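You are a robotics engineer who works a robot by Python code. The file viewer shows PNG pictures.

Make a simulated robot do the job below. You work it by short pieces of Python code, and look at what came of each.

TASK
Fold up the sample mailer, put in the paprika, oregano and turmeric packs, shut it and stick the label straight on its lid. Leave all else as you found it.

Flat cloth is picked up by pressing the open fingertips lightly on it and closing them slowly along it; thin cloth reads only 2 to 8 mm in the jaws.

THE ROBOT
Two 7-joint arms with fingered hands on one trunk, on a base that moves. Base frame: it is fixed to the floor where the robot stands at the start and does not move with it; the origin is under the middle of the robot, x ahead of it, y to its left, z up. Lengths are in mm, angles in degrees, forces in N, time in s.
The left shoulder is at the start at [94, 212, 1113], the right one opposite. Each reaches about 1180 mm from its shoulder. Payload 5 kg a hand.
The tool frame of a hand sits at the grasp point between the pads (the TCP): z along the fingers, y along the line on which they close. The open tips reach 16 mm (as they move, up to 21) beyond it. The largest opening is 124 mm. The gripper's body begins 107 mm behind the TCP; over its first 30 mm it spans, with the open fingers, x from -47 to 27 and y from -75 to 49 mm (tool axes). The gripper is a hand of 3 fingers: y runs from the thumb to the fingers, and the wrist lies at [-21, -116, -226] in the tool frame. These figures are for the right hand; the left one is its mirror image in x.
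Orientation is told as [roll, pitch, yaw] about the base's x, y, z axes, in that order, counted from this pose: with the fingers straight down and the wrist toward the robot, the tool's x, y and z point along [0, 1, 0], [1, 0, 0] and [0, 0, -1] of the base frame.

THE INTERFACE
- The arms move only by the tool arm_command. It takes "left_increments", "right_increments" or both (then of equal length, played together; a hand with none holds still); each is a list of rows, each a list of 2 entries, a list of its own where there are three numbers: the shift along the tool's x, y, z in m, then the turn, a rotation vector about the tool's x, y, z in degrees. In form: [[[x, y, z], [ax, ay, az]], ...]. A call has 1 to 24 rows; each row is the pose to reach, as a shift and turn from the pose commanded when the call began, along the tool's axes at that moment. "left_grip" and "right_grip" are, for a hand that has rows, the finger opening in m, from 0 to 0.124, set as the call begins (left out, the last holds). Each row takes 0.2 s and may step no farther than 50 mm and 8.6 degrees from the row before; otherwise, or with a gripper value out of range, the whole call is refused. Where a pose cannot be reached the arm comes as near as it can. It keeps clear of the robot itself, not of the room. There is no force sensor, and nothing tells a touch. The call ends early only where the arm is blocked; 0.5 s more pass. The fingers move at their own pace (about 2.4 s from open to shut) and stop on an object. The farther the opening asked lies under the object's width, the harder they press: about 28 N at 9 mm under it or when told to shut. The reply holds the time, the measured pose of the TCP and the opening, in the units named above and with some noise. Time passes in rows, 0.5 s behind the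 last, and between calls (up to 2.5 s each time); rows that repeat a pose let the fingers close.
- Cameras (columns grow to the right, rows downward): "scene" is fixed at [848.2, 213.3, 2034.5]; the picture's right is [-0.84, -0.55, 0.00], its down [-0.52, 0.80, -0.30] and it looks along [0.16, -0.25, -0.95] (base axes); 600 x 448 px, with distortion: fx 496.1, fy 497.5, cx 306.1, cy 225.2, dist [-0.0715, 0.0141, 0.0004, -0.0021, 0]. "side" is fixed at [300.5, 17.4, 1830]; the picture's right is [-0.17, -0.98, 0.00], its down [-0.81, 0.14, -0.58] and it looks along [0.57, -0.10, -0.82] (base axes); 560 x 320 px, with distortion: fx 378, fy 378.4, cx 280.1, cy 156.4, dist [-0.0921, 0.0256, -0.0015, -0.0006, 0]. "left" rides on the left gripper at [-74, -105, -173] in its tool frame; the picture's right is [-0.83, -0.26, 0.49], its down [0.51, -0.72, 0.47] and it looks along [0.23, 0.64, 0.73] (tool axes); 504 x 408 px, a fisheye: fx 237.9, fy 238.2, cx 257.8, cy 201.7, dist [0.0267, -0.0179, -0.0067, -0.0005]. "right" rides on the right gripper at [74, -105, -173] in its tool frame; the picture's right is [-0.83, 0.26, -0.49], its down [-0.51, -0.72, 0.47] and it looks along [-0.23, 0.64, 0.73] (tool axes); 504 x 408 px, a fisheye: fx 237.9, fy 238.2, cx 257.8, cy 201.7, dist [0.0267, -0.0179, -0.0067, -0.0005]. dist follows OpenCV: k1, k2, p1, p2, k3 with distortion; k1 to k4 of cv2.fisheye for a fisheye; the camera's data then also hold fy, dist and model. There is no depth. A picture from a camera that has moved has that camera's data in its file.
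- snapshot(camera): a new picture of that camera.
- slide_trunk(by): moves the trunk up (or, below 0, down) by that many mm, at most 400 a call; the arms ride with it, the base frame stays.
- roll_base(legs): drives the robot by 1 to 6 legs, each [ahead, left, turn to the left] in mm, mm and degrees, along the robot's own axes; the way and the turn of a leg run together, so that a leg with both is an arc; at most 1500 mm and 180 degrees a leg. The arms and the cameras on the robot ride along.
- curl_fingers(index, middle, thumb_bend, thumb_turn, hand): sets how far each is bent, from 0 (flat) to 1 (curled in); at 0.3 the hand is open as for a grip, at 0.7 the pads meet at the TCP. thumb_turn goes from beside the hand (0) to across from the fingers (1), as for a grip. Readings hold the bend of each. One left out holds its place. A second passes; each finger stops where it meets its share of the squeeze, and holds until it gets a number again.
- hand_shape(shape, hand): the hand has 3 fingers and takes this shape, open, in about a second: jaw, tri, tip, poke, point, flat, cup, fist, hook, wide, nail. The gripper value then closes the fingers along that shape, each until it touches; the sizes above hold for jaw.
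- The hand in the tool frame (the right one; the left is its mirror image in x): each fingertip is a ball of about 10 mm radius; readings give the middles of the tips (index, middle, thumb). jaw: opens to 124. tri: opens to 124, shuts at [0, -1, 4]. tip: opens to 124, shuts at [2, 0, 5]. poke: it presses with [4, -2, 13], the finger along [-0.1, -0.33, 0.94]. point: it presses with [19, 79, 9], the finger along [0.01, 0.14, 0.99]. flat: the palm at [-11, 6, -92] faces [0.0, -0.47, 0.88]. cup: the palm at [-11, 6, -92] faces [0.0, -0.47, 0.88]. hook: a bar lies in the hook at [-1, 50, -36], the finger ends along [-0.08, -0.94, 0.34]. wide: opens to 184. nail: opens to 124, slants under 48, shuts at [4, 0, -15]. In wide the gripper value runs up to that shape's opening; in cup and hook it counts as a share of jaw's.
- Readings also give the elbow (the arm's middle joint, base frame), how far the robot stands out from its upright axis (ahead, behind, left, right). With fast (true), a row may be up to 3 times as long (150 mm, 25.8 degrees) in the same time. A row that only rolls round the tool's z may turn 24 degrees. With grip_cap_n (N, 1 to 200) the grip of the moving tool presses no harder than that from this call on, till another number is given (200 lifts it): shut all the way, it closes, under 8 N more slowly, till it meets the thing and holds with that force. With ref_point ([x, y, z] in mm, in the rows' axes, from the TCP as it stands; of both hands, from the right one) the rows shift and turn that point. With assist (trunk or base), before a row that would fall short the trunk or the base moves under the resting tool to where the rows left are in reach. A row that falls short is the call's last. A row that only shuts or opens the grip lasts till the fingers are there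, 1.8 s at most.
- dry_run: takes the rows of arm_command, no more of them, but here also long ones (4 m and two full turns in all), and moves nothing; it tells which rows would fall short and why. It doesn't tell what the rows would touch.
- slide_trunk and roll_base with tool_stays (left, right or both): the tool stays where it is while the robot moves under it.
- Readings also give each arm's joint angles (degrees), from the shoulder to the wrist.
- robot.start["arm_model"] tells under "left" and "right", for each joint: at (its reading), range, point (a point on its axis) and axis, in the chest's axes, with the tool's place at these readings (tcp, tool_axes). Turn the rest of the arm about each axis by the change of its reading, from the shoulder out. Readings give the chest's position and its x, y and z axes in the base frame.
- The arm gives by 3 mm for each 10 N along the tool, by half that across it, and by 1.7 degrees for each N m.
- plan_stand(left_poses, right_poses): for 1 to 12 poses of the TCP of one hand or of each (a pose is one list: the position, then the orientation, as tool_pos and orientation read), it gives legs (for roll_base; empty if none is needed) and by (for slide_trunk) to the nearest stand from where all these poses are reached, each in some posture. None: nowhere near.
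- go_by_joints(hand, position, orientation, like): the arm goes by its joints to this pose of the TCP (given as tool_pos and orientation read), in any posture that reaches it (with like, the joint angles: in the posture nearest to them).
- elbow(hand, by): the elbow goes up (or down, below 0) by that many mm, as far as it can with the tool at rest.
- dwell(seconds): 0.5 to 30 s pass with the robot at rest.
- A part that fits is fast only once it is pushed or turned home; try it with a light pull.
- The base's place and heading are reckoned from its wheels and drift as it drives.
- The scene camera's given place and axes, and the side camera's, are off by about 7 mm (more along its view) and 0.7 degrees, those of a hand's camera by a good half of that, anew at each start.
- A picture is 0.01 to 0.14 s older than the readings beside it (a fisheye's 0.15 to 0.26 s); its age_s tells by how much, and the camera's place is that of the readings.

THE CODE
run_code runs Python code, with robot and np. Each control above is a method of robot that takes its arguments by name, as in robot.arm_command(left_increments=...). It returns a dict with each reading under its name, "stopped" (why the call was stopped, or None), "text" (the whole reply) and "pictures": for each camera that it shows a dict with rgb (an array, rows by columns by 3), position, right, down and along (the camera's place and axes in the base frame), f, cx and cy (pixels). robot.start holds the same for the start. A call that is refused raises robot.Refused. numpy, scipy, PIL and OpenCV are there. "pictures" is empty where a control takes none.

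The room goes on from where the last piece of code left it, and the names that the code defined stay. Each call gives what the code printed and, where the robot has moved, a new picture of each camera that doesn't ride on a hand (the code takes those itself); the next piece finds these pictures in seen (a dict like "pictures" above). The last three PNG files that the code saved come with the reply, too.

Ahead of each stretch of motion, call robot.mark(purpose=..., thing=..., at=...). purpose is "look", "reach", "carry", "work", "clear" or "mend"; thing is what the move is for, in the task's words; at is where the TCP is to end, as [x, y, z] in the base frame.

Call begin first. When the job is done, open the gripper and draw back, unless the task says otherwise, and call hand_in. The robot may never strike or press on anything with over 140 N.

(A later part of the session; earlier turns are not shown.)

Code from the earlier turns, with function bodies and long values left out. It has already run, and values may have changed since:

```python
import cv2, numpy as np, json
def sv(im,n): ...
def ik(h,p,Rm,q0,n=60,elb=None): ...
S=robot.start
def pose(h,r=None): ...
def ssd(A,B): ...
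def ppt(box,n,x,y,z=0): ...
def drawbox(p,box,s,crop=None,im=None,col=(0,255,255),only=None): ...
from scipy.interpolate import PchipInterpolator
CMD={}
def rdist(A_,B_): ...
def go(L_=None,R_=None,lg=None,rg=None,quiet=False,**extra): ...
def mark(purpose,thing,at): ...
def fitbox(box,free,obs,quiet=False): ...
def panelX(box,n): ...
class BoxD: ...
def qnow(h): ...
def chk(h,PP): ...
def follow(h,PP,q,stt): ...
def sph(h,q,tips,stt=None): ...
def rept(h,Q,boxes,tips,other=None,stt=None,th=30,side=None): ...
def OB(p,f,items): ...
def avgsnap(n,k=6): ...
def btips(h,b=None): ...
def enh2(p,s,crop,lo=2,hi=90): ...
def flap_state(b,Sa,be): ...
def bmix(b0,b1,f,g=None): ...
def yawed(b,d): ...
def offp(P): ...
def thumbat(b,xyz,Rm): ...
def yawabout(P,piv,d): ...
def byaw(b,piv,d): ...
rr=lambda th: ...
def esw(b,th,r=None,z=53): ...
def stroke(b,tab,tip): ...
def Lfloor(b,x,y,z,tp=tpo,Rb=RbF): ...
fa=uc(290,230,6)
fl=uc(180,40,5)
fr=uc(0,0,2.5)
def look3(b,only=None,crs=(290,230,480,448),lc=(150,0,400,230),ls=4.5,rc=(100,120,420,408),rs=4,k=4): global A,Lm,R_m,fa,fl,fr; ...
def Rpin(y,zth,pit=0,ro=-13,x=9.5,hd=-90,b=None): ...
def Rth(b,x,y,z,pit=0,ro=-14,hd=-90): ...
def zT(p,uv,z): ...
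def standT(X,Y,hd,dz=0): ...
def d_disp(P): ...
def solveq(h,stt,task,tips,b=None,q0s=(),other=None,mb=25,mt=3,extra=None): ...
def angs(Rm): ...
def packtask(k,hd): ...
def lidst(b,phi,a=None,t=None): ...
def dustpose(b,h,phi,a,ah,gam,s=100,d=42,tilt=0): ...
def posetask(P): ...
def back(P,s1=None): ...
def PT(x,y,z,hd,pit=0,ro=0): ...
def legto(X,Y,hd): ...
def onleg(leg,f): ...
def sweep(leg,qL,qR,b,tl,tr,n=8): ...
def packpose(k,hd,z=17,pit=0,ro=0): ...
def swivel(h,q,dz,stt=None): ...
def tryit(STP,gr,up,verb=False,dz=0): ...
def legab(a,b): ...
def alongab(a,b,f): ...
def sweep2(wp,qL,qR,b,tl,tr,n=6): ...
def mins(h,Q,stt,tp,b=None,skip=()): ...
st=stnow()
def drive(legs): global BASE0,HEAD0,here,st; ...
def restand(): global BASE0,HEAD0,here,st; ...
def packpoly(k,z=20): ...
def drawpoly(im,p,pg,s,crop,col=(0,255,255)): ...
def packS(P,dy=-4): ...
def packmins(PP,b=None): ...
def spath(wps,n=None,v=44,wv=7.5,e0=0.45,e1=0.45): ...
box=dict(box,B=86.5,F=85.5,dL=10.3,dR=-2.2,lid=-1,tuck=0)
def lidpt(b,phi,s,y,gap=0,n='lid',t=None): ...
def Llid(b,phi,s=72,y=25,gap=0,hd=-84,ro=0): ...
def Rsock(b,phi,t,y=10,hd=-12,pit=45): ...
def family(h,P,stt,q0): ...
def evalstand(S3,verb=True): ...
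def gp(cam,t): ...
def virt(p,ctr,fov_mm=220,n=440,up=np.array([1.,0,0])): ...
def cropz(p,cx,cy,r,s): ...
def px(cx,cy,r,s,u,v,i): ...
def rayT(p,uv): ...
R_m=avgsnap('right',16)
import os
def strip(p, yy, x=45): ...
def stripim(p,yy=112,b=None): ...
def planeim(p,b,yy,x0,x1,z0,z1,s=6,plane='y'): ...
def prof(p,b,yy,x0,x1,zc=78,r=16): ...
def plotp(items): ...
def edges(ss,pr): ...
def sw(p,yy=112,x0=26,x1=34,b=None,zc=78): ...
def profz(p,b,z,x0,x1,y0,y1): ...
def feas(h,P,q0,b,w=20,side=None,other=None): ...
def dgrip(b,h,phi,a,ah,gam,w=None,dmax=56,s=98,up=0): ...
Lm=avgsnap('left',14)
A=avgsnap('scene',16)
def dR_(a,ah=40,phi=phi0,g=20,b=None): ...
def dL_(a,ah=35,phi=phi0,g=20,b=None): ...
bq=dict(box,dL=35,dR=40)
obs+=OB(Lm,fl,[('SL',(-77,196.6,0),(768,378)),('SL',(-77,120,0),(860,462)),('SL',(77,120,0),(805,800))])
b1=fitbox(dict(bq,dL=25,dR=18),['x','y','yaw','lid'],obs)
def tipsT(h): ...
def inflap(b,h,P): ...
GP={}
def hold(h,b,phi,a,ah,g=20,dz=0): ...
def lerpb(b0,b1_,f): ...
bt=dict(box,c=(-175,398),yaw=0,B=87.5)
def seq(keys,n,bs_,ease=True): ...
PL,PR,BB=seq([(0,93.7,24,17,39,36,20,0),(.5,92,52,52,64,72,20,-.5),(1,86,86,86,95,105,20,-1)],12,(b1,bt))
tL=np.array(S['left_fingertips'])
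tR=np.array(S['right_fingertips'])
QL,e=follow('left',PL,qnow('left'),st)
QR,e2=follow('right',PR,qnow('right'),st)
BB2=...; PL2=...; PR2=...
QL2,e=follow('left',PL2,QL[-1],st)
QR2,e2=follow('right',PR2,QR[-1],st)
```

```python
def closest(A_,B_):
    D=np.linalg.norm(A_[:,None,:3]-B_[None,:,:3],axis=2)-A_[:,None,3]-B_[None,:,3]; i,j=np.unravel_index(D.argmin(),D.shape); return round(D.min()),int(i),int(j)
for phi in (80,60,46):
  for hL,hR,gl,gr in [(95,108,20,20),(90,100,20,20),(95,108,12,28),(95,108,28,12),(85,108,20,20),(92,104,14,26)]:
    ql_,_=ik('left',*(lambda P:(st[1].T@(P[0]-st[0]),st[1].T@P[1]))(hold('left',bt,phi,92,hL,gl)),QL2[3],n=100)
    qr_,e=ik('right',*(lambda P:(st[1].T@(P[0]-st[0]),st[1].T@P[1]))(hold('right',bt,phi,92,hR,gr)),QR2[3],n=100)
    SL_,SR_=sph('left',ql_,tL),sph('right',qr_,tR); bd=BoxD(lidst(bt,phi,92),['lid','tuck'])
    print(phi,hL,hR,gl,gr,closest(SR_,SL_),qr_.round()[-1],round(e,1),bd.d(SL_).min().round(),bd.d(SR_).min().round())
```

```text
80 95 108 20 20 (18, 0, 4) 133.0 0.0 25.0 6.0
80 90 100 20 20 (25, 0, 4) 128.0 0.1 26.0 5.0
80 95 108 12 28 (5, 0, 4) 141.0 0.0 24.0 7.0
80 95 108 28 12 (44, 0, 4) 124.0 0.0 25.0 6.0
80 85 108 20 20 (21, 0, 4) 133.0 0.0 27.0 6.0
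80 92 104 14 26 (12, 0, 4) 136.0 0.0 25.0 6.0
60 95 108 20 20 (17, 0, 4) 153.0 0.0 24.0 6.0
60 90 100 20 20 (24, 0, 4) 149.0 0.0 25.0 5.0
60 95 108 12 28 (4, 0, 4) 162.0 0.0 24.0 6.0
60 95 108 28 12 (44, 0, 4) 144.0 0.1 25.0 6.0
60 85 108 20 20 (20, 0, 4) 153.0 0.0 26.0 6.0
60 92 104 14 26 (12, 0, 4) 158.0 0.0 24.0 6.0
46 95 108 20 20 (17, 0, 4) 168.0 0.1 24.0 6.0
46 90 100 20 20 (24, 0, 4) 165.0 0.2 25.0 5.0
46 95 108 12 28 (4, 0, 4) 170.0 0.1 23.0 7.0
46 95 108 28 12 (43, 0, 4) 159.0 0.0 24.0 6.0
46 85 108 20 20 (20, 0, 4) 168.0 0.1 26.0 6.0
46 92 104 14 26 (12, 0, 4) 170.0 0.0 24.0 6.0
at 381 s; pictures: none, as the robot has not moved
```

```python
def seq(keys,n,bs_,ease=True):
    K=np.array(keys,float); t=np.arange(1,n+1)/n; t=t-0.35*np.sin(2*np.pi*t)/(2*np.pi) if ease else t
    V=PchipInterpolator(K[:,0],K[:,1:])(t); PL=[];PR=[];BB=[]
    for x,(phi,aL,aR,hL,hR,gl,gr,dz) in zip(t,V):
        b=lerpb(bs_[0],bs_[1],x); PL.append(hold('left',b,phi,aL,hL,gl,dz)); PR.append(hold('right',b,phi,aR,hR,gr,dz)); BB.append(dict(lidst(b,phi),dL=aL,dR=aR))
    return PL,PR,BB
PL,PR,BB=seq([(0,93.7,24,17,39,36,20,20,0),(.5,92,52,51,66,71,23,17,-.5),(1,85,88,88,96,105,26,14,-1)],13,(b1,bt))
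print(chk('left',PL),chk('right',PR))
mark('work','dust flaps of the mailer lid',PR[-1][0])
r=go(PL,PR)
print(btips('left',bt),btips('right',bt))
look3(BB[-1],only=['base','F','B','SL','SR','lid','dL','dR','tuck'],crs=(255,200,460,448),lc=(100,60,420,400),ls=3.6,rc=(80,60,400,380),rs=3.6,k=6)
```

```text
(7, np.float64(6.3)) (4, np.float64(6.9))
t 383.6 stopped: None base [-14.4, -46.7, -0.6]
left T [-158.8  504.7  172.5] [ 30.5  -0.6 -84.4] w 2.6 wide q [108  51 -97 111  40 -62  29] elb [-156. 1040.  440.]
right T [-129.8  286.1  178.3] [  19.2    1.4 -104.7] w 4.3 jaw q [105   4 -90  57  46 -84 119] elb [-636.  419.  416.]
  left meas-cmd [-2.4  0.9 -1.3] [-0.1  0.5 -0.3] tips [[-6, 3, 2], [15, 6, 4], [1, -14, 2]]
  right meas-cmd [-1.3 -1.4 -1.3] [ 0.  -0.4  0.3] tips [[8, 3, 4], [-16, 12, 4], [-1, -12, 2]]
[[ 12.1 103.  167.8]
 [ 31.2 101.8 176.9]
 [ 16.6 120.4 171.4]] [[  53.4 -117.1  177.3]
 [  28.5 -120.   169.4]
 [  48.  -100.7  176. ]]
at 384 s; pictures: scene, side, a.png, b.png, c.png
```

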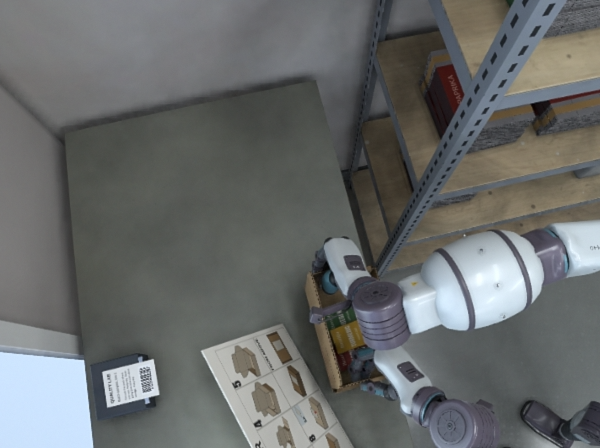

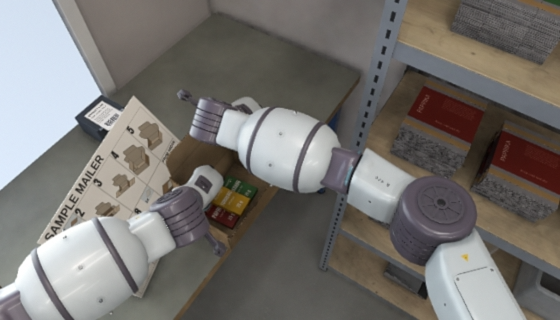

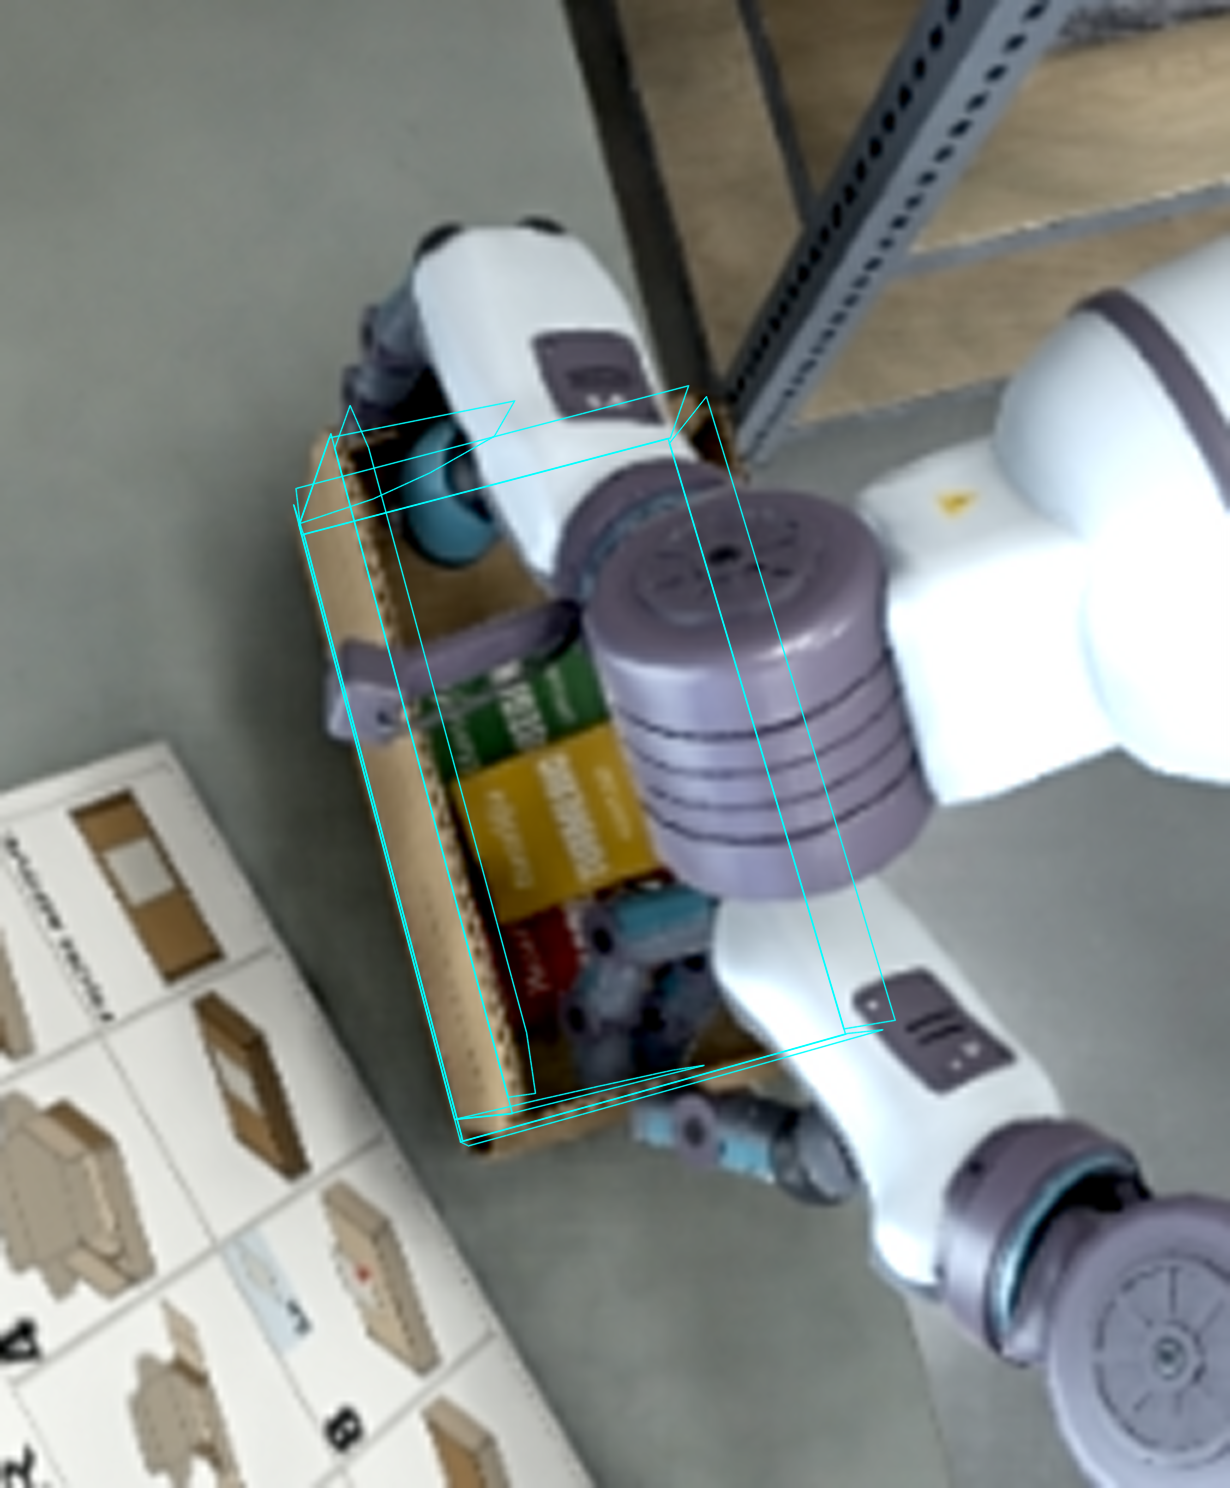

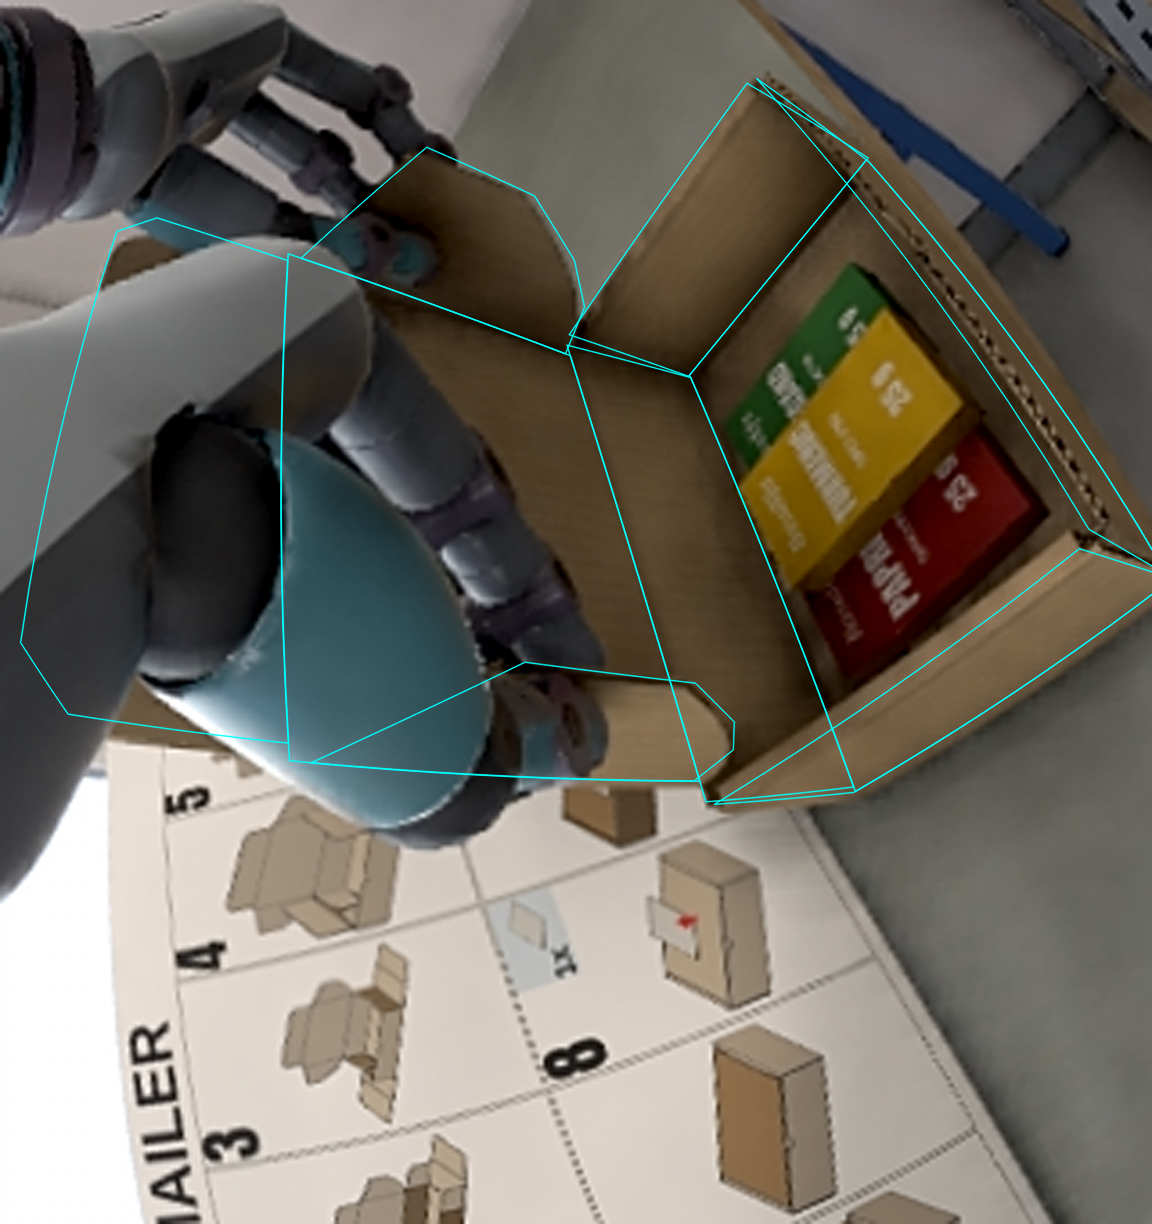

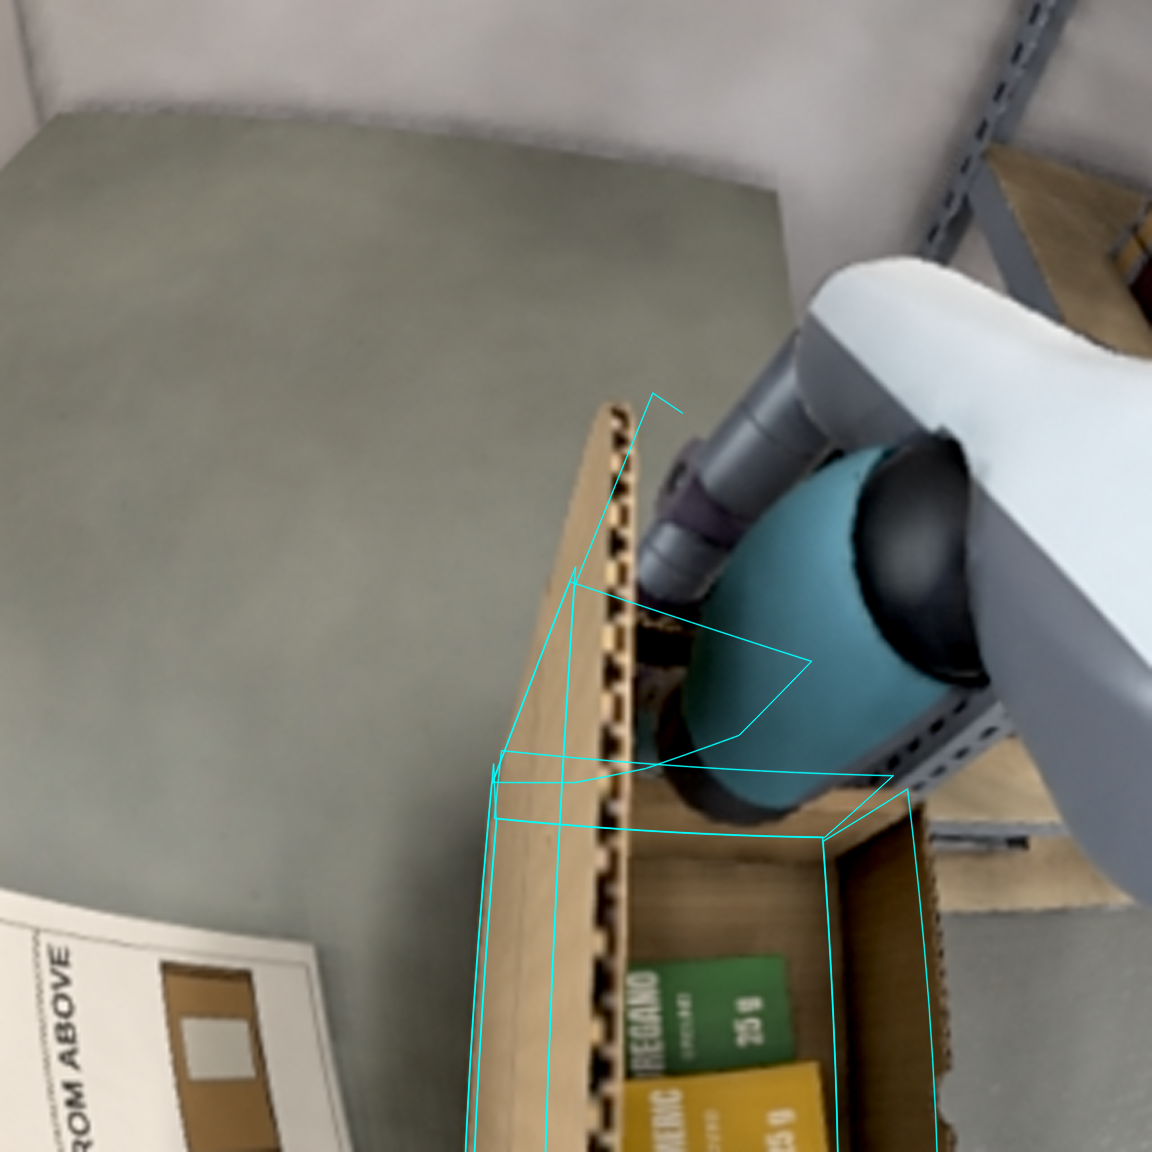

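```python
bq=dict(BB[-1],c=(-178,403),lid=5.5,dL=95,dR=83)
look3(bq,only=['F','SL','SR','TL','TR','lid','dL','dR'],crs=(300,250,400,410),lc=(190,70,330,180),ls=10,rc=(200,200,380,340),rs=7,k=10)
im=enh2(Lm,10,(230,190,400,300),2,95); drawbox(Lm,bq,10,(230,190,400,300),im=im,only=['F','SL','SR','TL','TR','lid','dL','dR']); os.remove('c.png'); sv(im,'c.png')
```

```text
at 384 s; pictures: a.png, b.png, c.png
```

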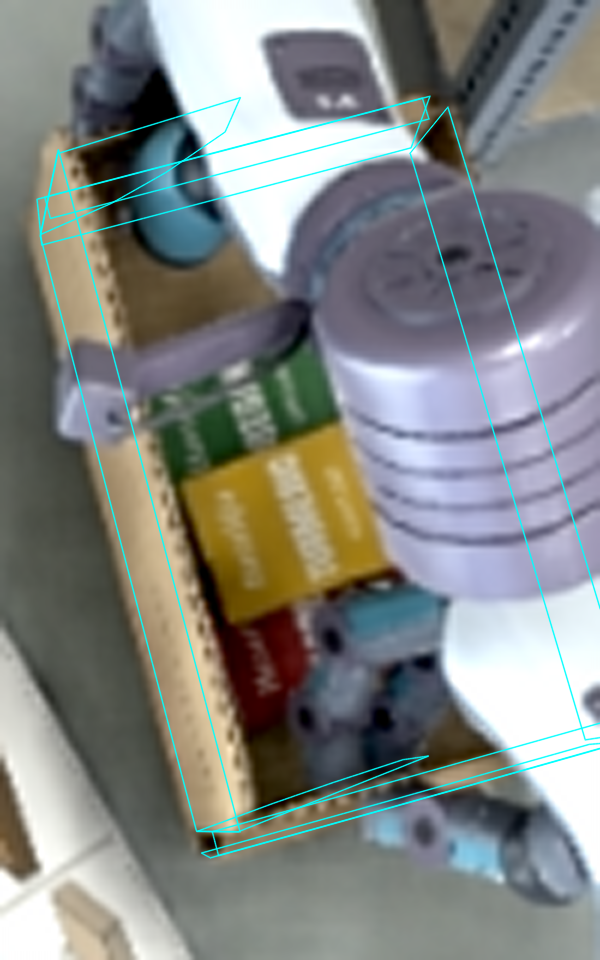

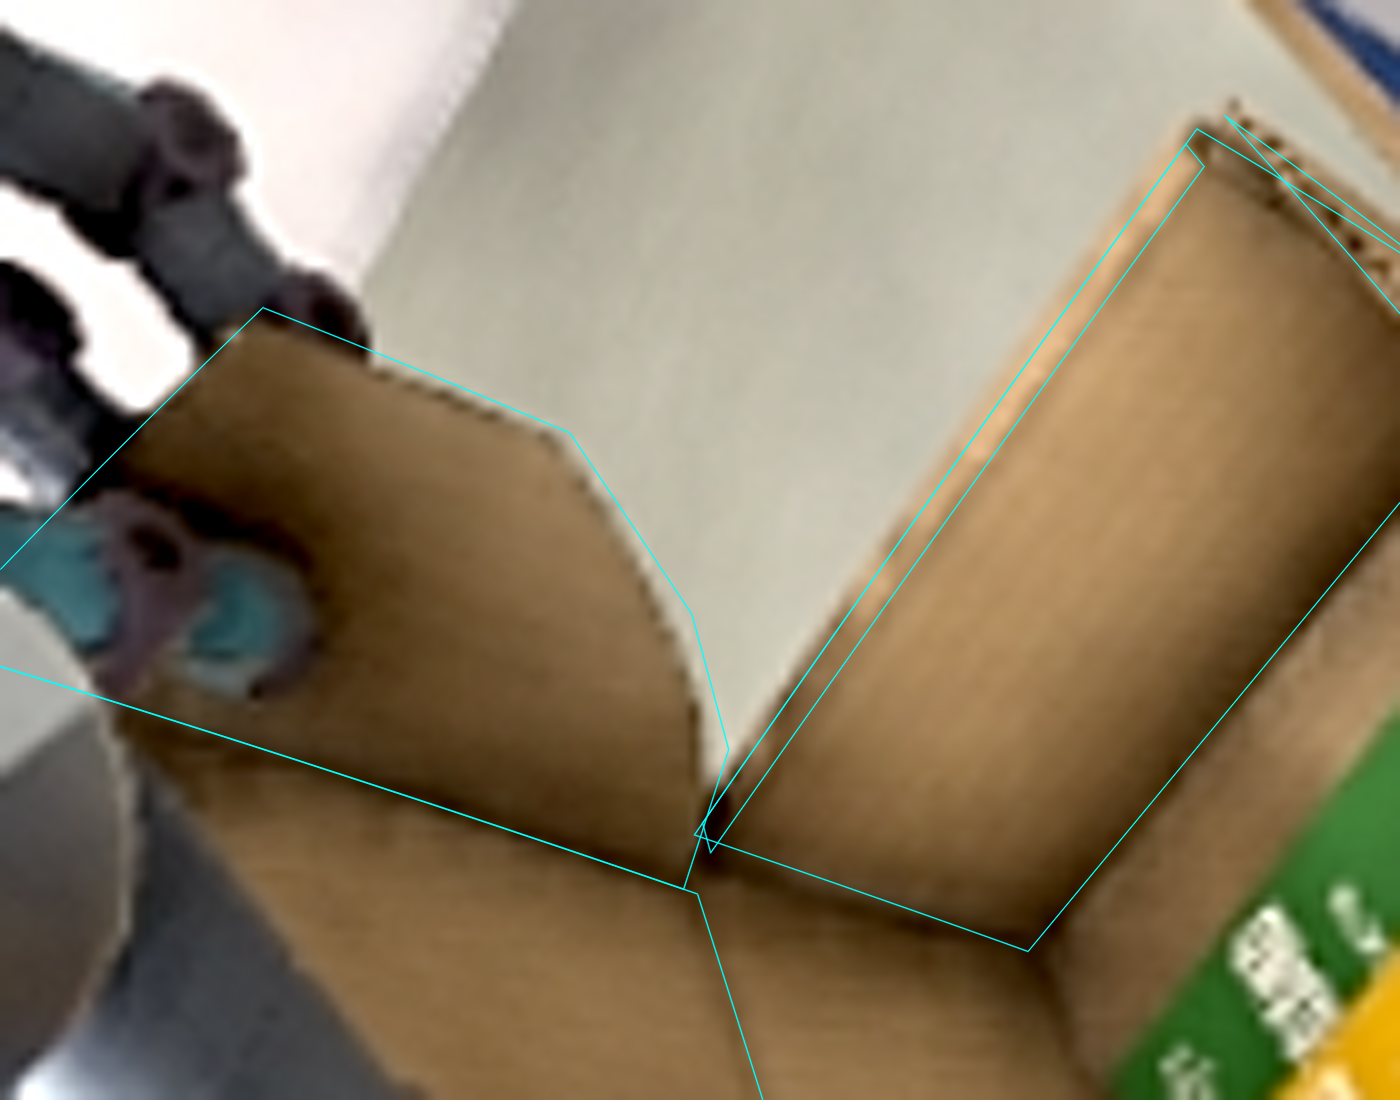

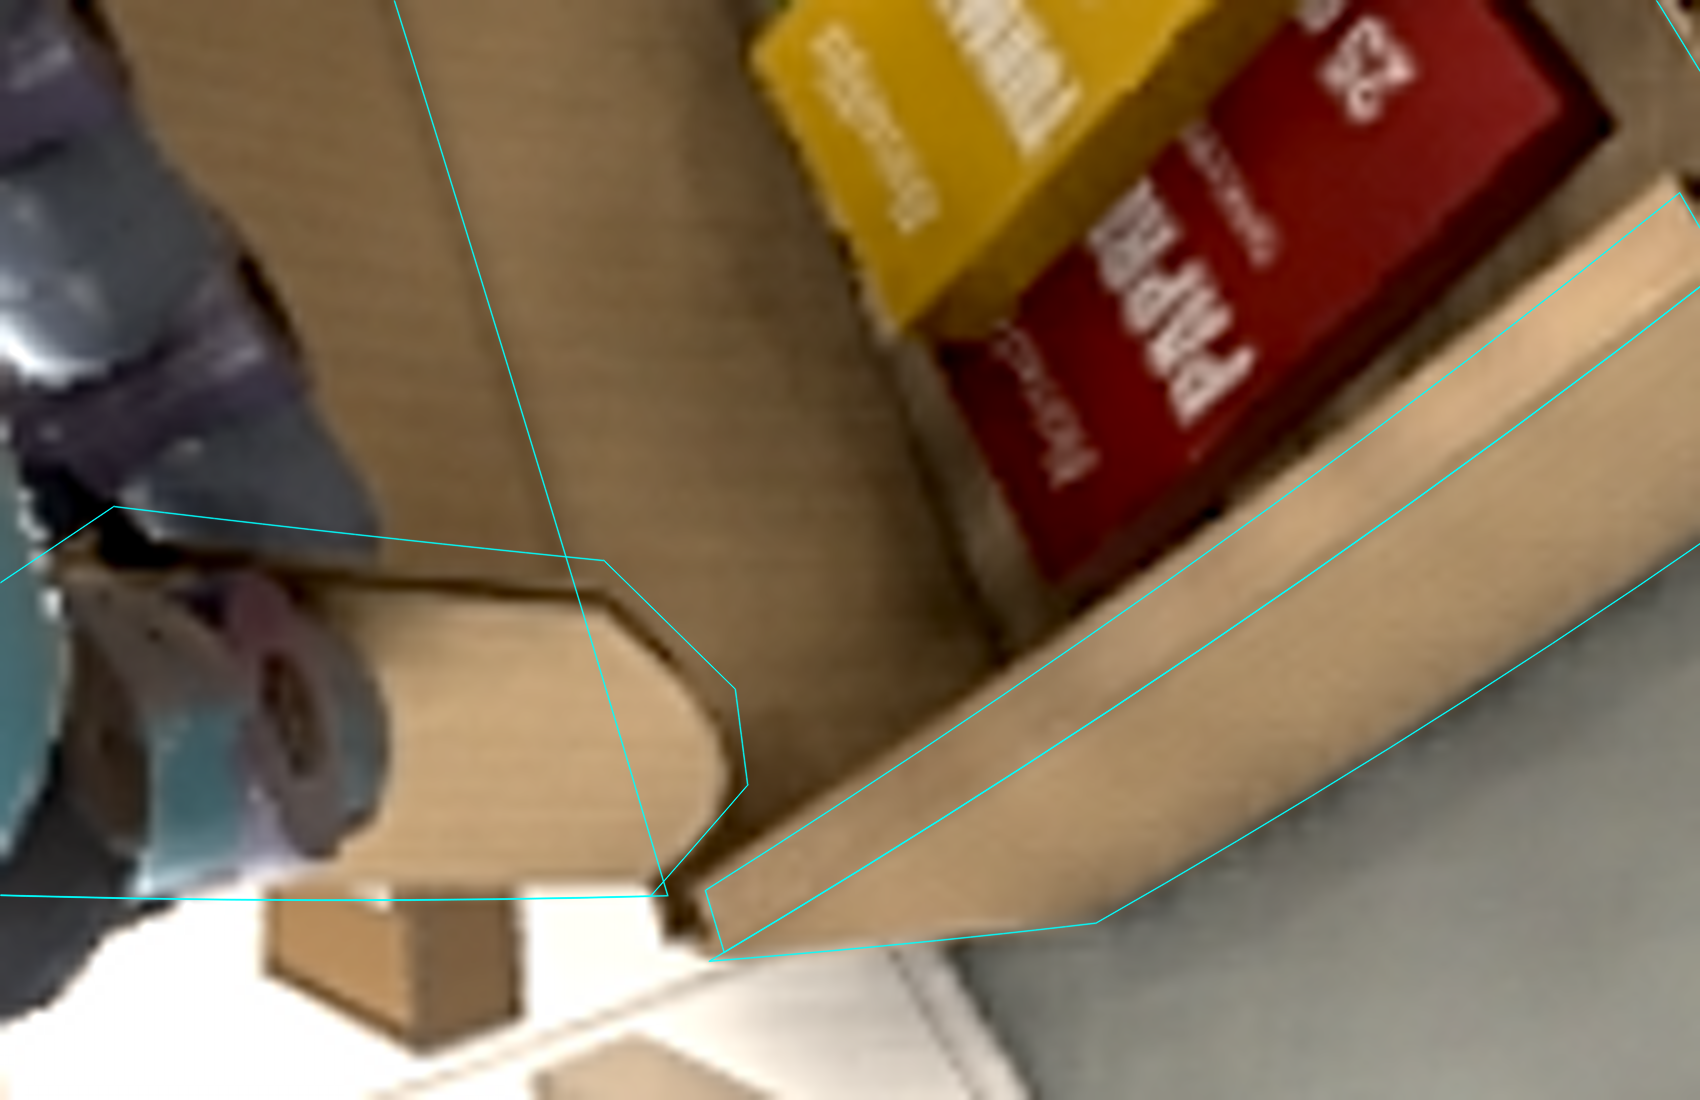

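```python
bt2=dict(bt,c=(-176,399),B=89.5)
PL,PR,BB=seq([(0,85,88,88,96,105,26,14,-1),(.25,79,96,97,101,112,26,14,-1.3),(.5,68,97,98,101,113,26,14,-1.5),(.78,54,94,95,97,108,25,14,-1.5),(1,45,90,90,93,101,24,13,-1.5)],13,(bt,bt2))
print(chk('left',PL),chk('right',PR))
QL,e=follow('left',PL,qnow('left'),st); QR,e2=follow('right',PR,qnow('right'),st); print(e,e2,QR.max(0).round(),mins('right',QR,st,tR,BB[-1])[0])
print([closest(sph('right',a,tR),sph('left',b,tL))[0] for a,b in zip(QR,QL)])
rept('left',QL[-1:],BB[-1:],tL,th=25); rept('right',QR[-1:],BB[-1:],tR,th=25)
```

```text
(11, np.float64(5.0)) (10, np.float64(5.5))
0.19717191478545573 0.17869049614227708 [105.  26. -88.  88.  46. -61. 158.] {'shelf': 68, 'board': 175, 'wall': 515, 'box': -24, 'disp': 394}
[37, 35, 34, 34, 34, 33, 33, 33, 32, 33, 34, 35, 37]
0 [-30, 104, 112] [102, 38, -114, 115, -4, -87, 37]  | eFL:22#13 SL:23#13 TL:19#13 IL:19#13 dL:-3#26
0 [-12, -109, 132] [93, 26, -90, 88, 15, -61, 158]  | lid:6#13 tuck:13#22 dR:-7#13
at 384 s; pictures: none, as the robot has not moved
```

```python
mark('work','lid of the mailer',PR[-1][0])
r=go(PL,PR)
print(btips('left',bt2),btips('right',bt2))
look3(BB[-1],only=['base','F','B','SL','SR','lid','dL','dR','tuck'],crs=(255,200,460,448),lc=(100,20,460,400),ls=3.3,rc=(40,60,400,408),rs=3.3,k=6)
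```

```text
t 386.9 stopped: None base [-14.3, -46.7, -0.6]
left T [-210.2  505.7  113. ] [ 68.9  -2.4 -88.2] w 2.6 wide q [ 102   38 -114  116   -4  -88   38] elb [-174.  940.  388.]
right T [-189.4  287.7  132.9] [ 57.7   7.8 -98. ] w 3.4 jaw q [ 89  26 -85  88  13 -62 154] elb [-807.  350.  301.]
  left meas-cmd [-4.1  2.5  1.6] [-0.3  0.1 -0.3] tips [[-9, 3, 2], [14, 4, 3], [0, -15, 2]]
  right meas-cmd [-1.8 -1.9  0.5] [ 0.  -0.2 -0.2] tips [[10, 4, 4], [-15, 11, 4], [1, -12, 2]]
[[-35.5 103.1 103.7]
 [-26.2 103.  125.7]
 [-33.2 121.4 111.7]] [[  -5.3 -117.2  139. ]
 [ -19.6 -119.4  117.1]
 [  -9.2  -99.8  134.5]]
at 387 s; pictures: scene, side, a.png, b.png, c.png
```

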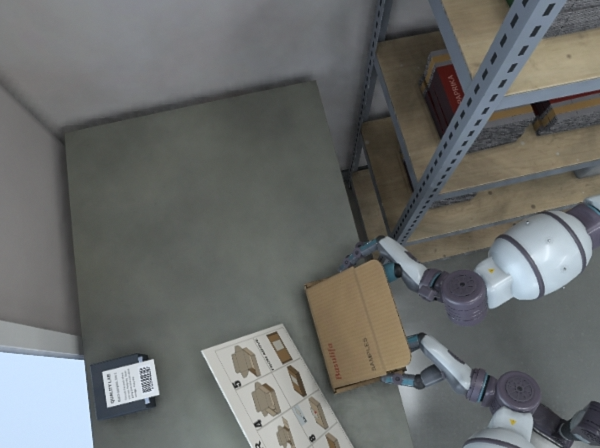

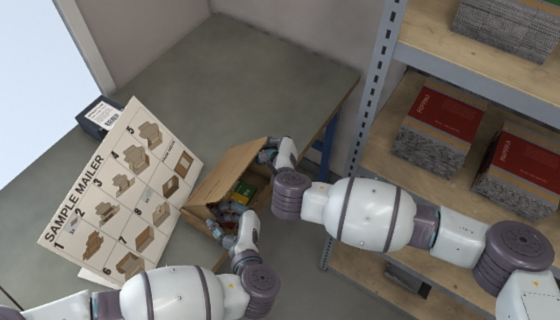

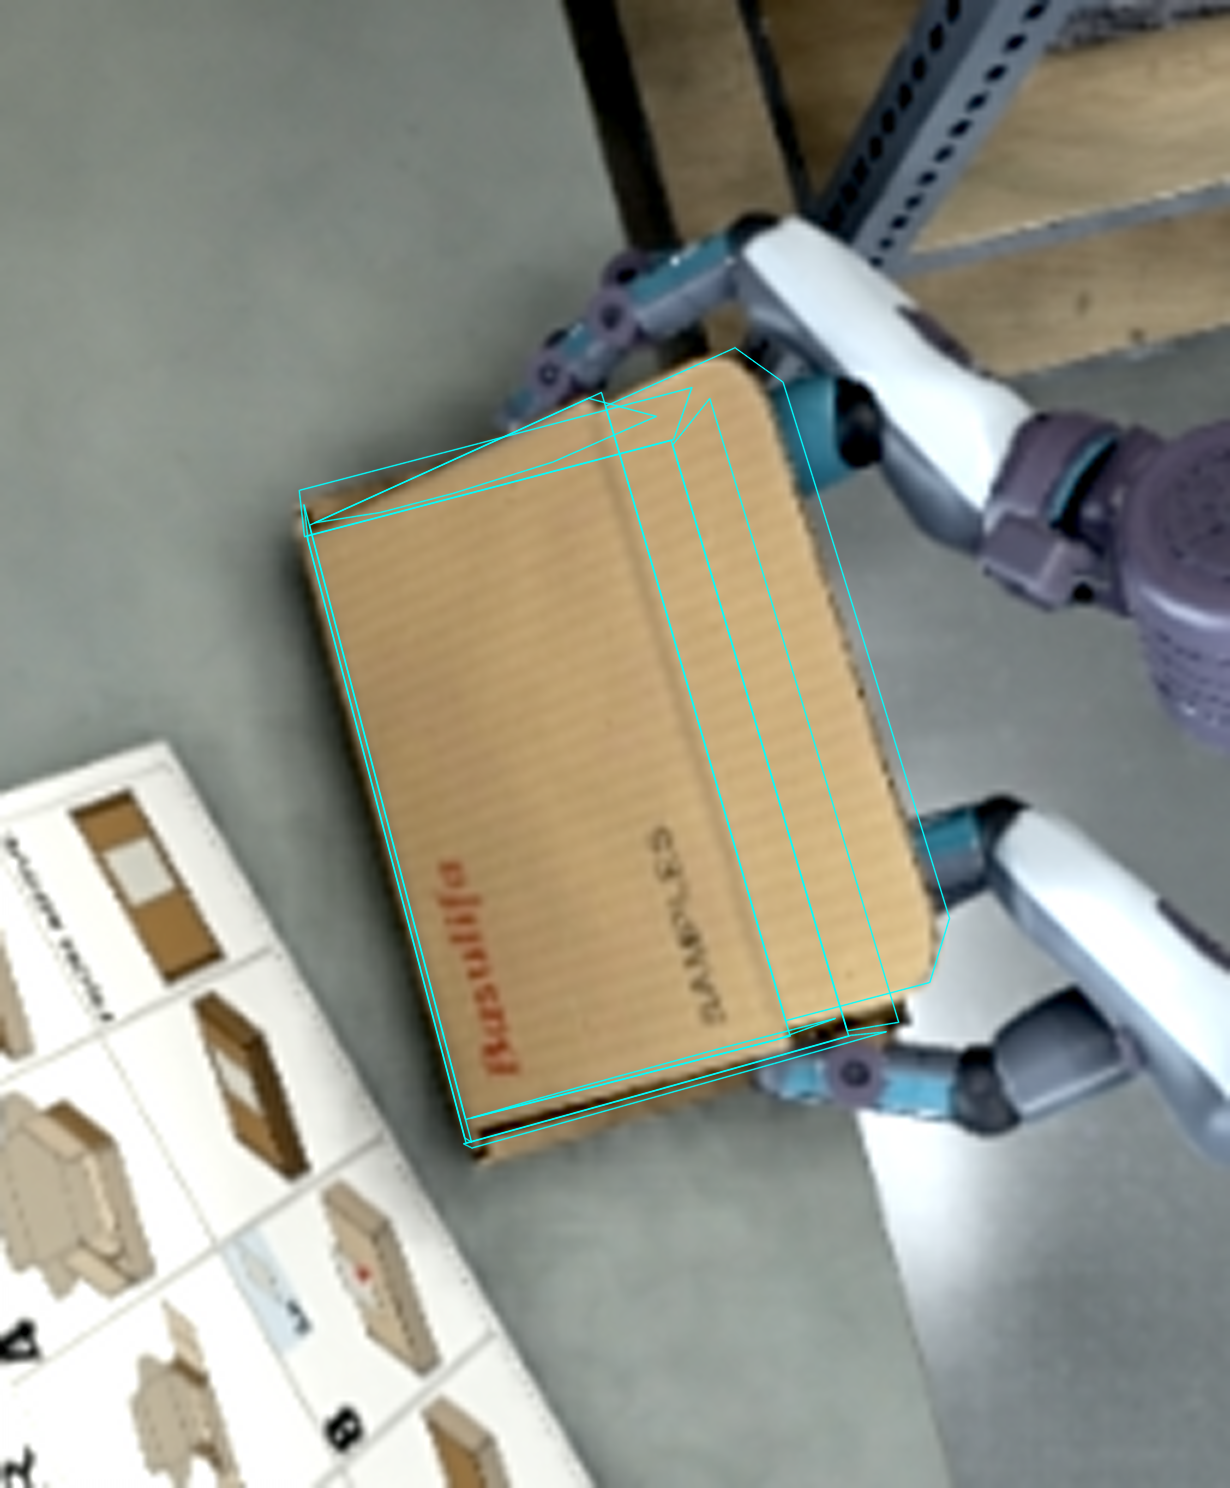

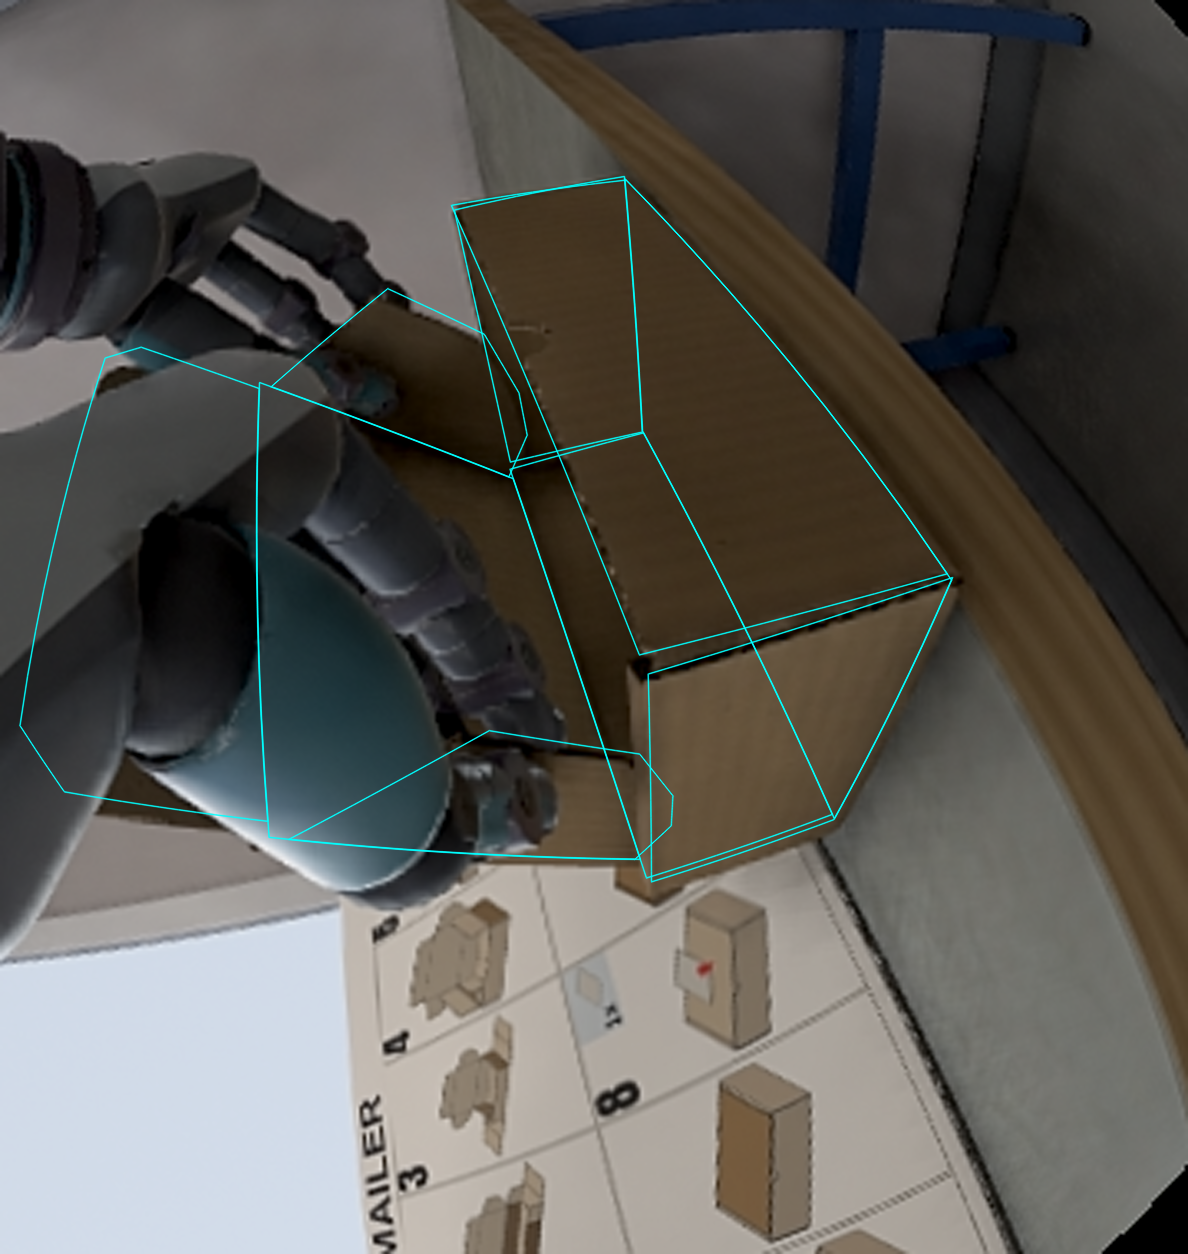

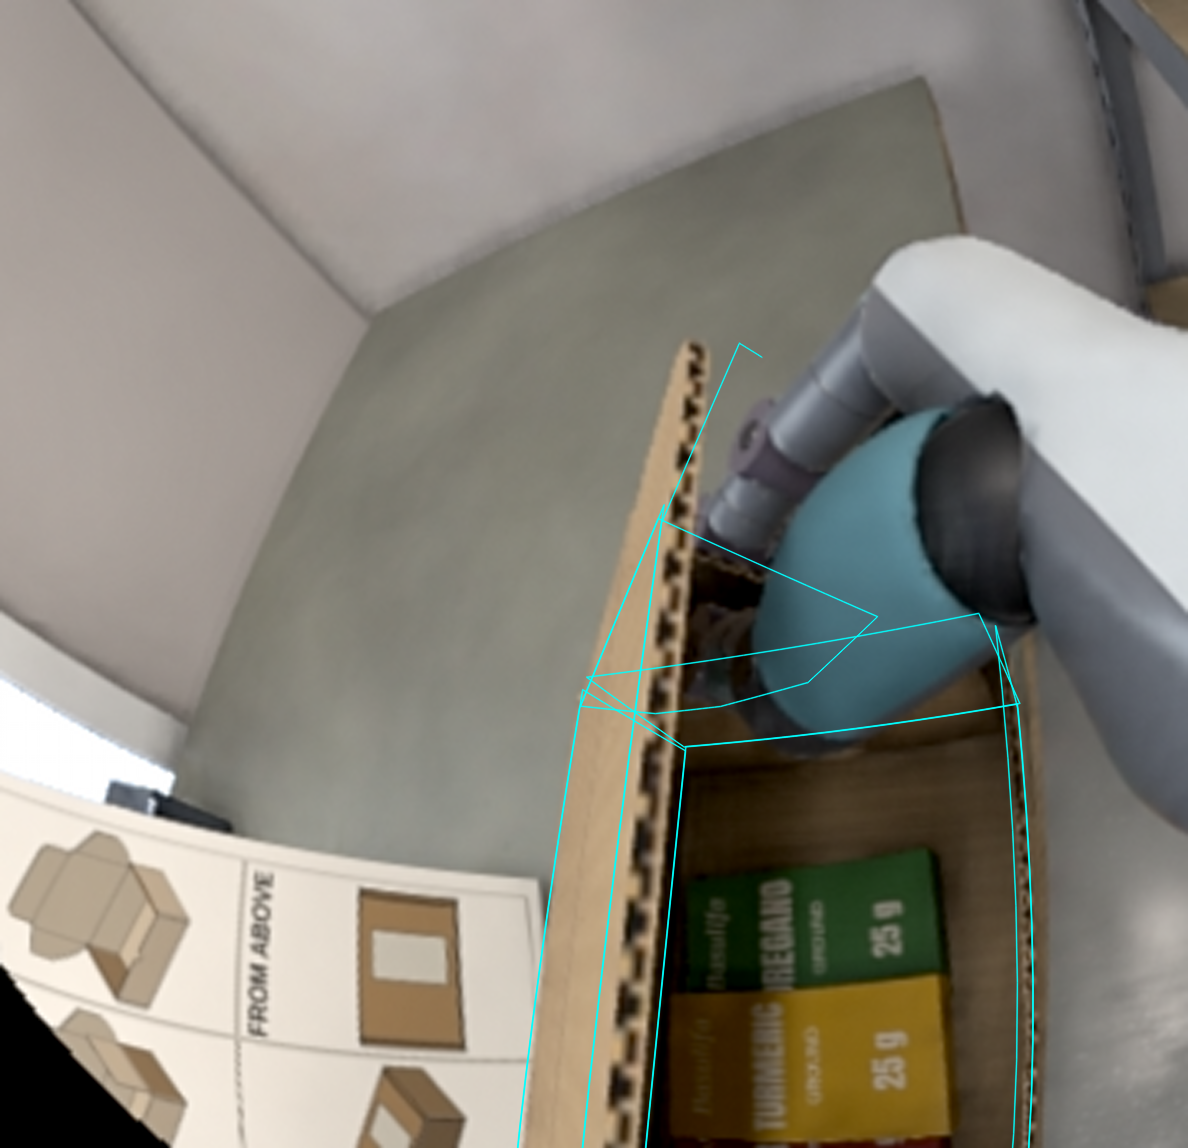

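```python
obs=OB(A,fa,[('lid',(302,-111,0),(590,400)),('lid',(302,111,0),(778,1045)),('lid',(154,-111,0),(300,528)),('lid',(154,111,0),(465,1128)),('SL',(77,196.6,0),(482,1163)),('tuck',(372,0,0),(848,668))])
obs+=OB(Lm,fl,[('SL',(-77,120,0),(955,585)),('SL',(77,120,0),(832,832)),('SL',(-77,196.6,0),(648,680)),('SL',(77,196.6,0),(655,903)),('F',(-76,-118,0),(625,180)),('F',(-154,-118,0),(452,205))])
b2=fitbox(dict(BB[-1]),['x','y','yaw','lid','SL','F'],obs); print('phi',180-b2['B']-b2['lid'])
p=avgsnap('side',12); im=enh2(p,9,(175,120,305,250),2,92); drawbox(p,b2,9,(175,120,305,250),im=im,only=['F','SR','SL','lid','dL','dR','tuck']); sv(im,'a.png')
sv(enh2(Lm,9,(190,70,310,190),1,85),'b.png'); sv(enh2(R_m,7,(230,200,380,330),1,80),'c.png')
```

```text
{'c': (-174.6, 401.8), 'yaw': 0.6, 'B': 89.5, 'lid': 44.0, 'F': 83.3, 'dL': 90.0, 'eBL': 90.0, 'eFL': 90.0, 'z': 1.0, 'SL': 89.6, 'TL': 90.0, 'IL': 90.0, 'dR': 90.0, 'eFR': 90.0, 'eBR': 90.0, 'SR': 87.0, 'rx': 0.0, 'ry': 0.0, 'TR': 90.0, 'IR': 90.0, 'tuck': 0.0} res [[-0.4, -0.3], [1.1, 0.6], [0.6, 0.8], [0.4, 0.6], [-1.4, -0.7], [-0.3, -2.4], [0.3, -0.5], [1.3, -1.6], [0.9, 1.0], [-0.4, -3.7], [0.7, 1.8], [-0.1, 0.0]]
phi 46.52629242881727
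at 387 s; pictures: a.png, b.png, c.png
```

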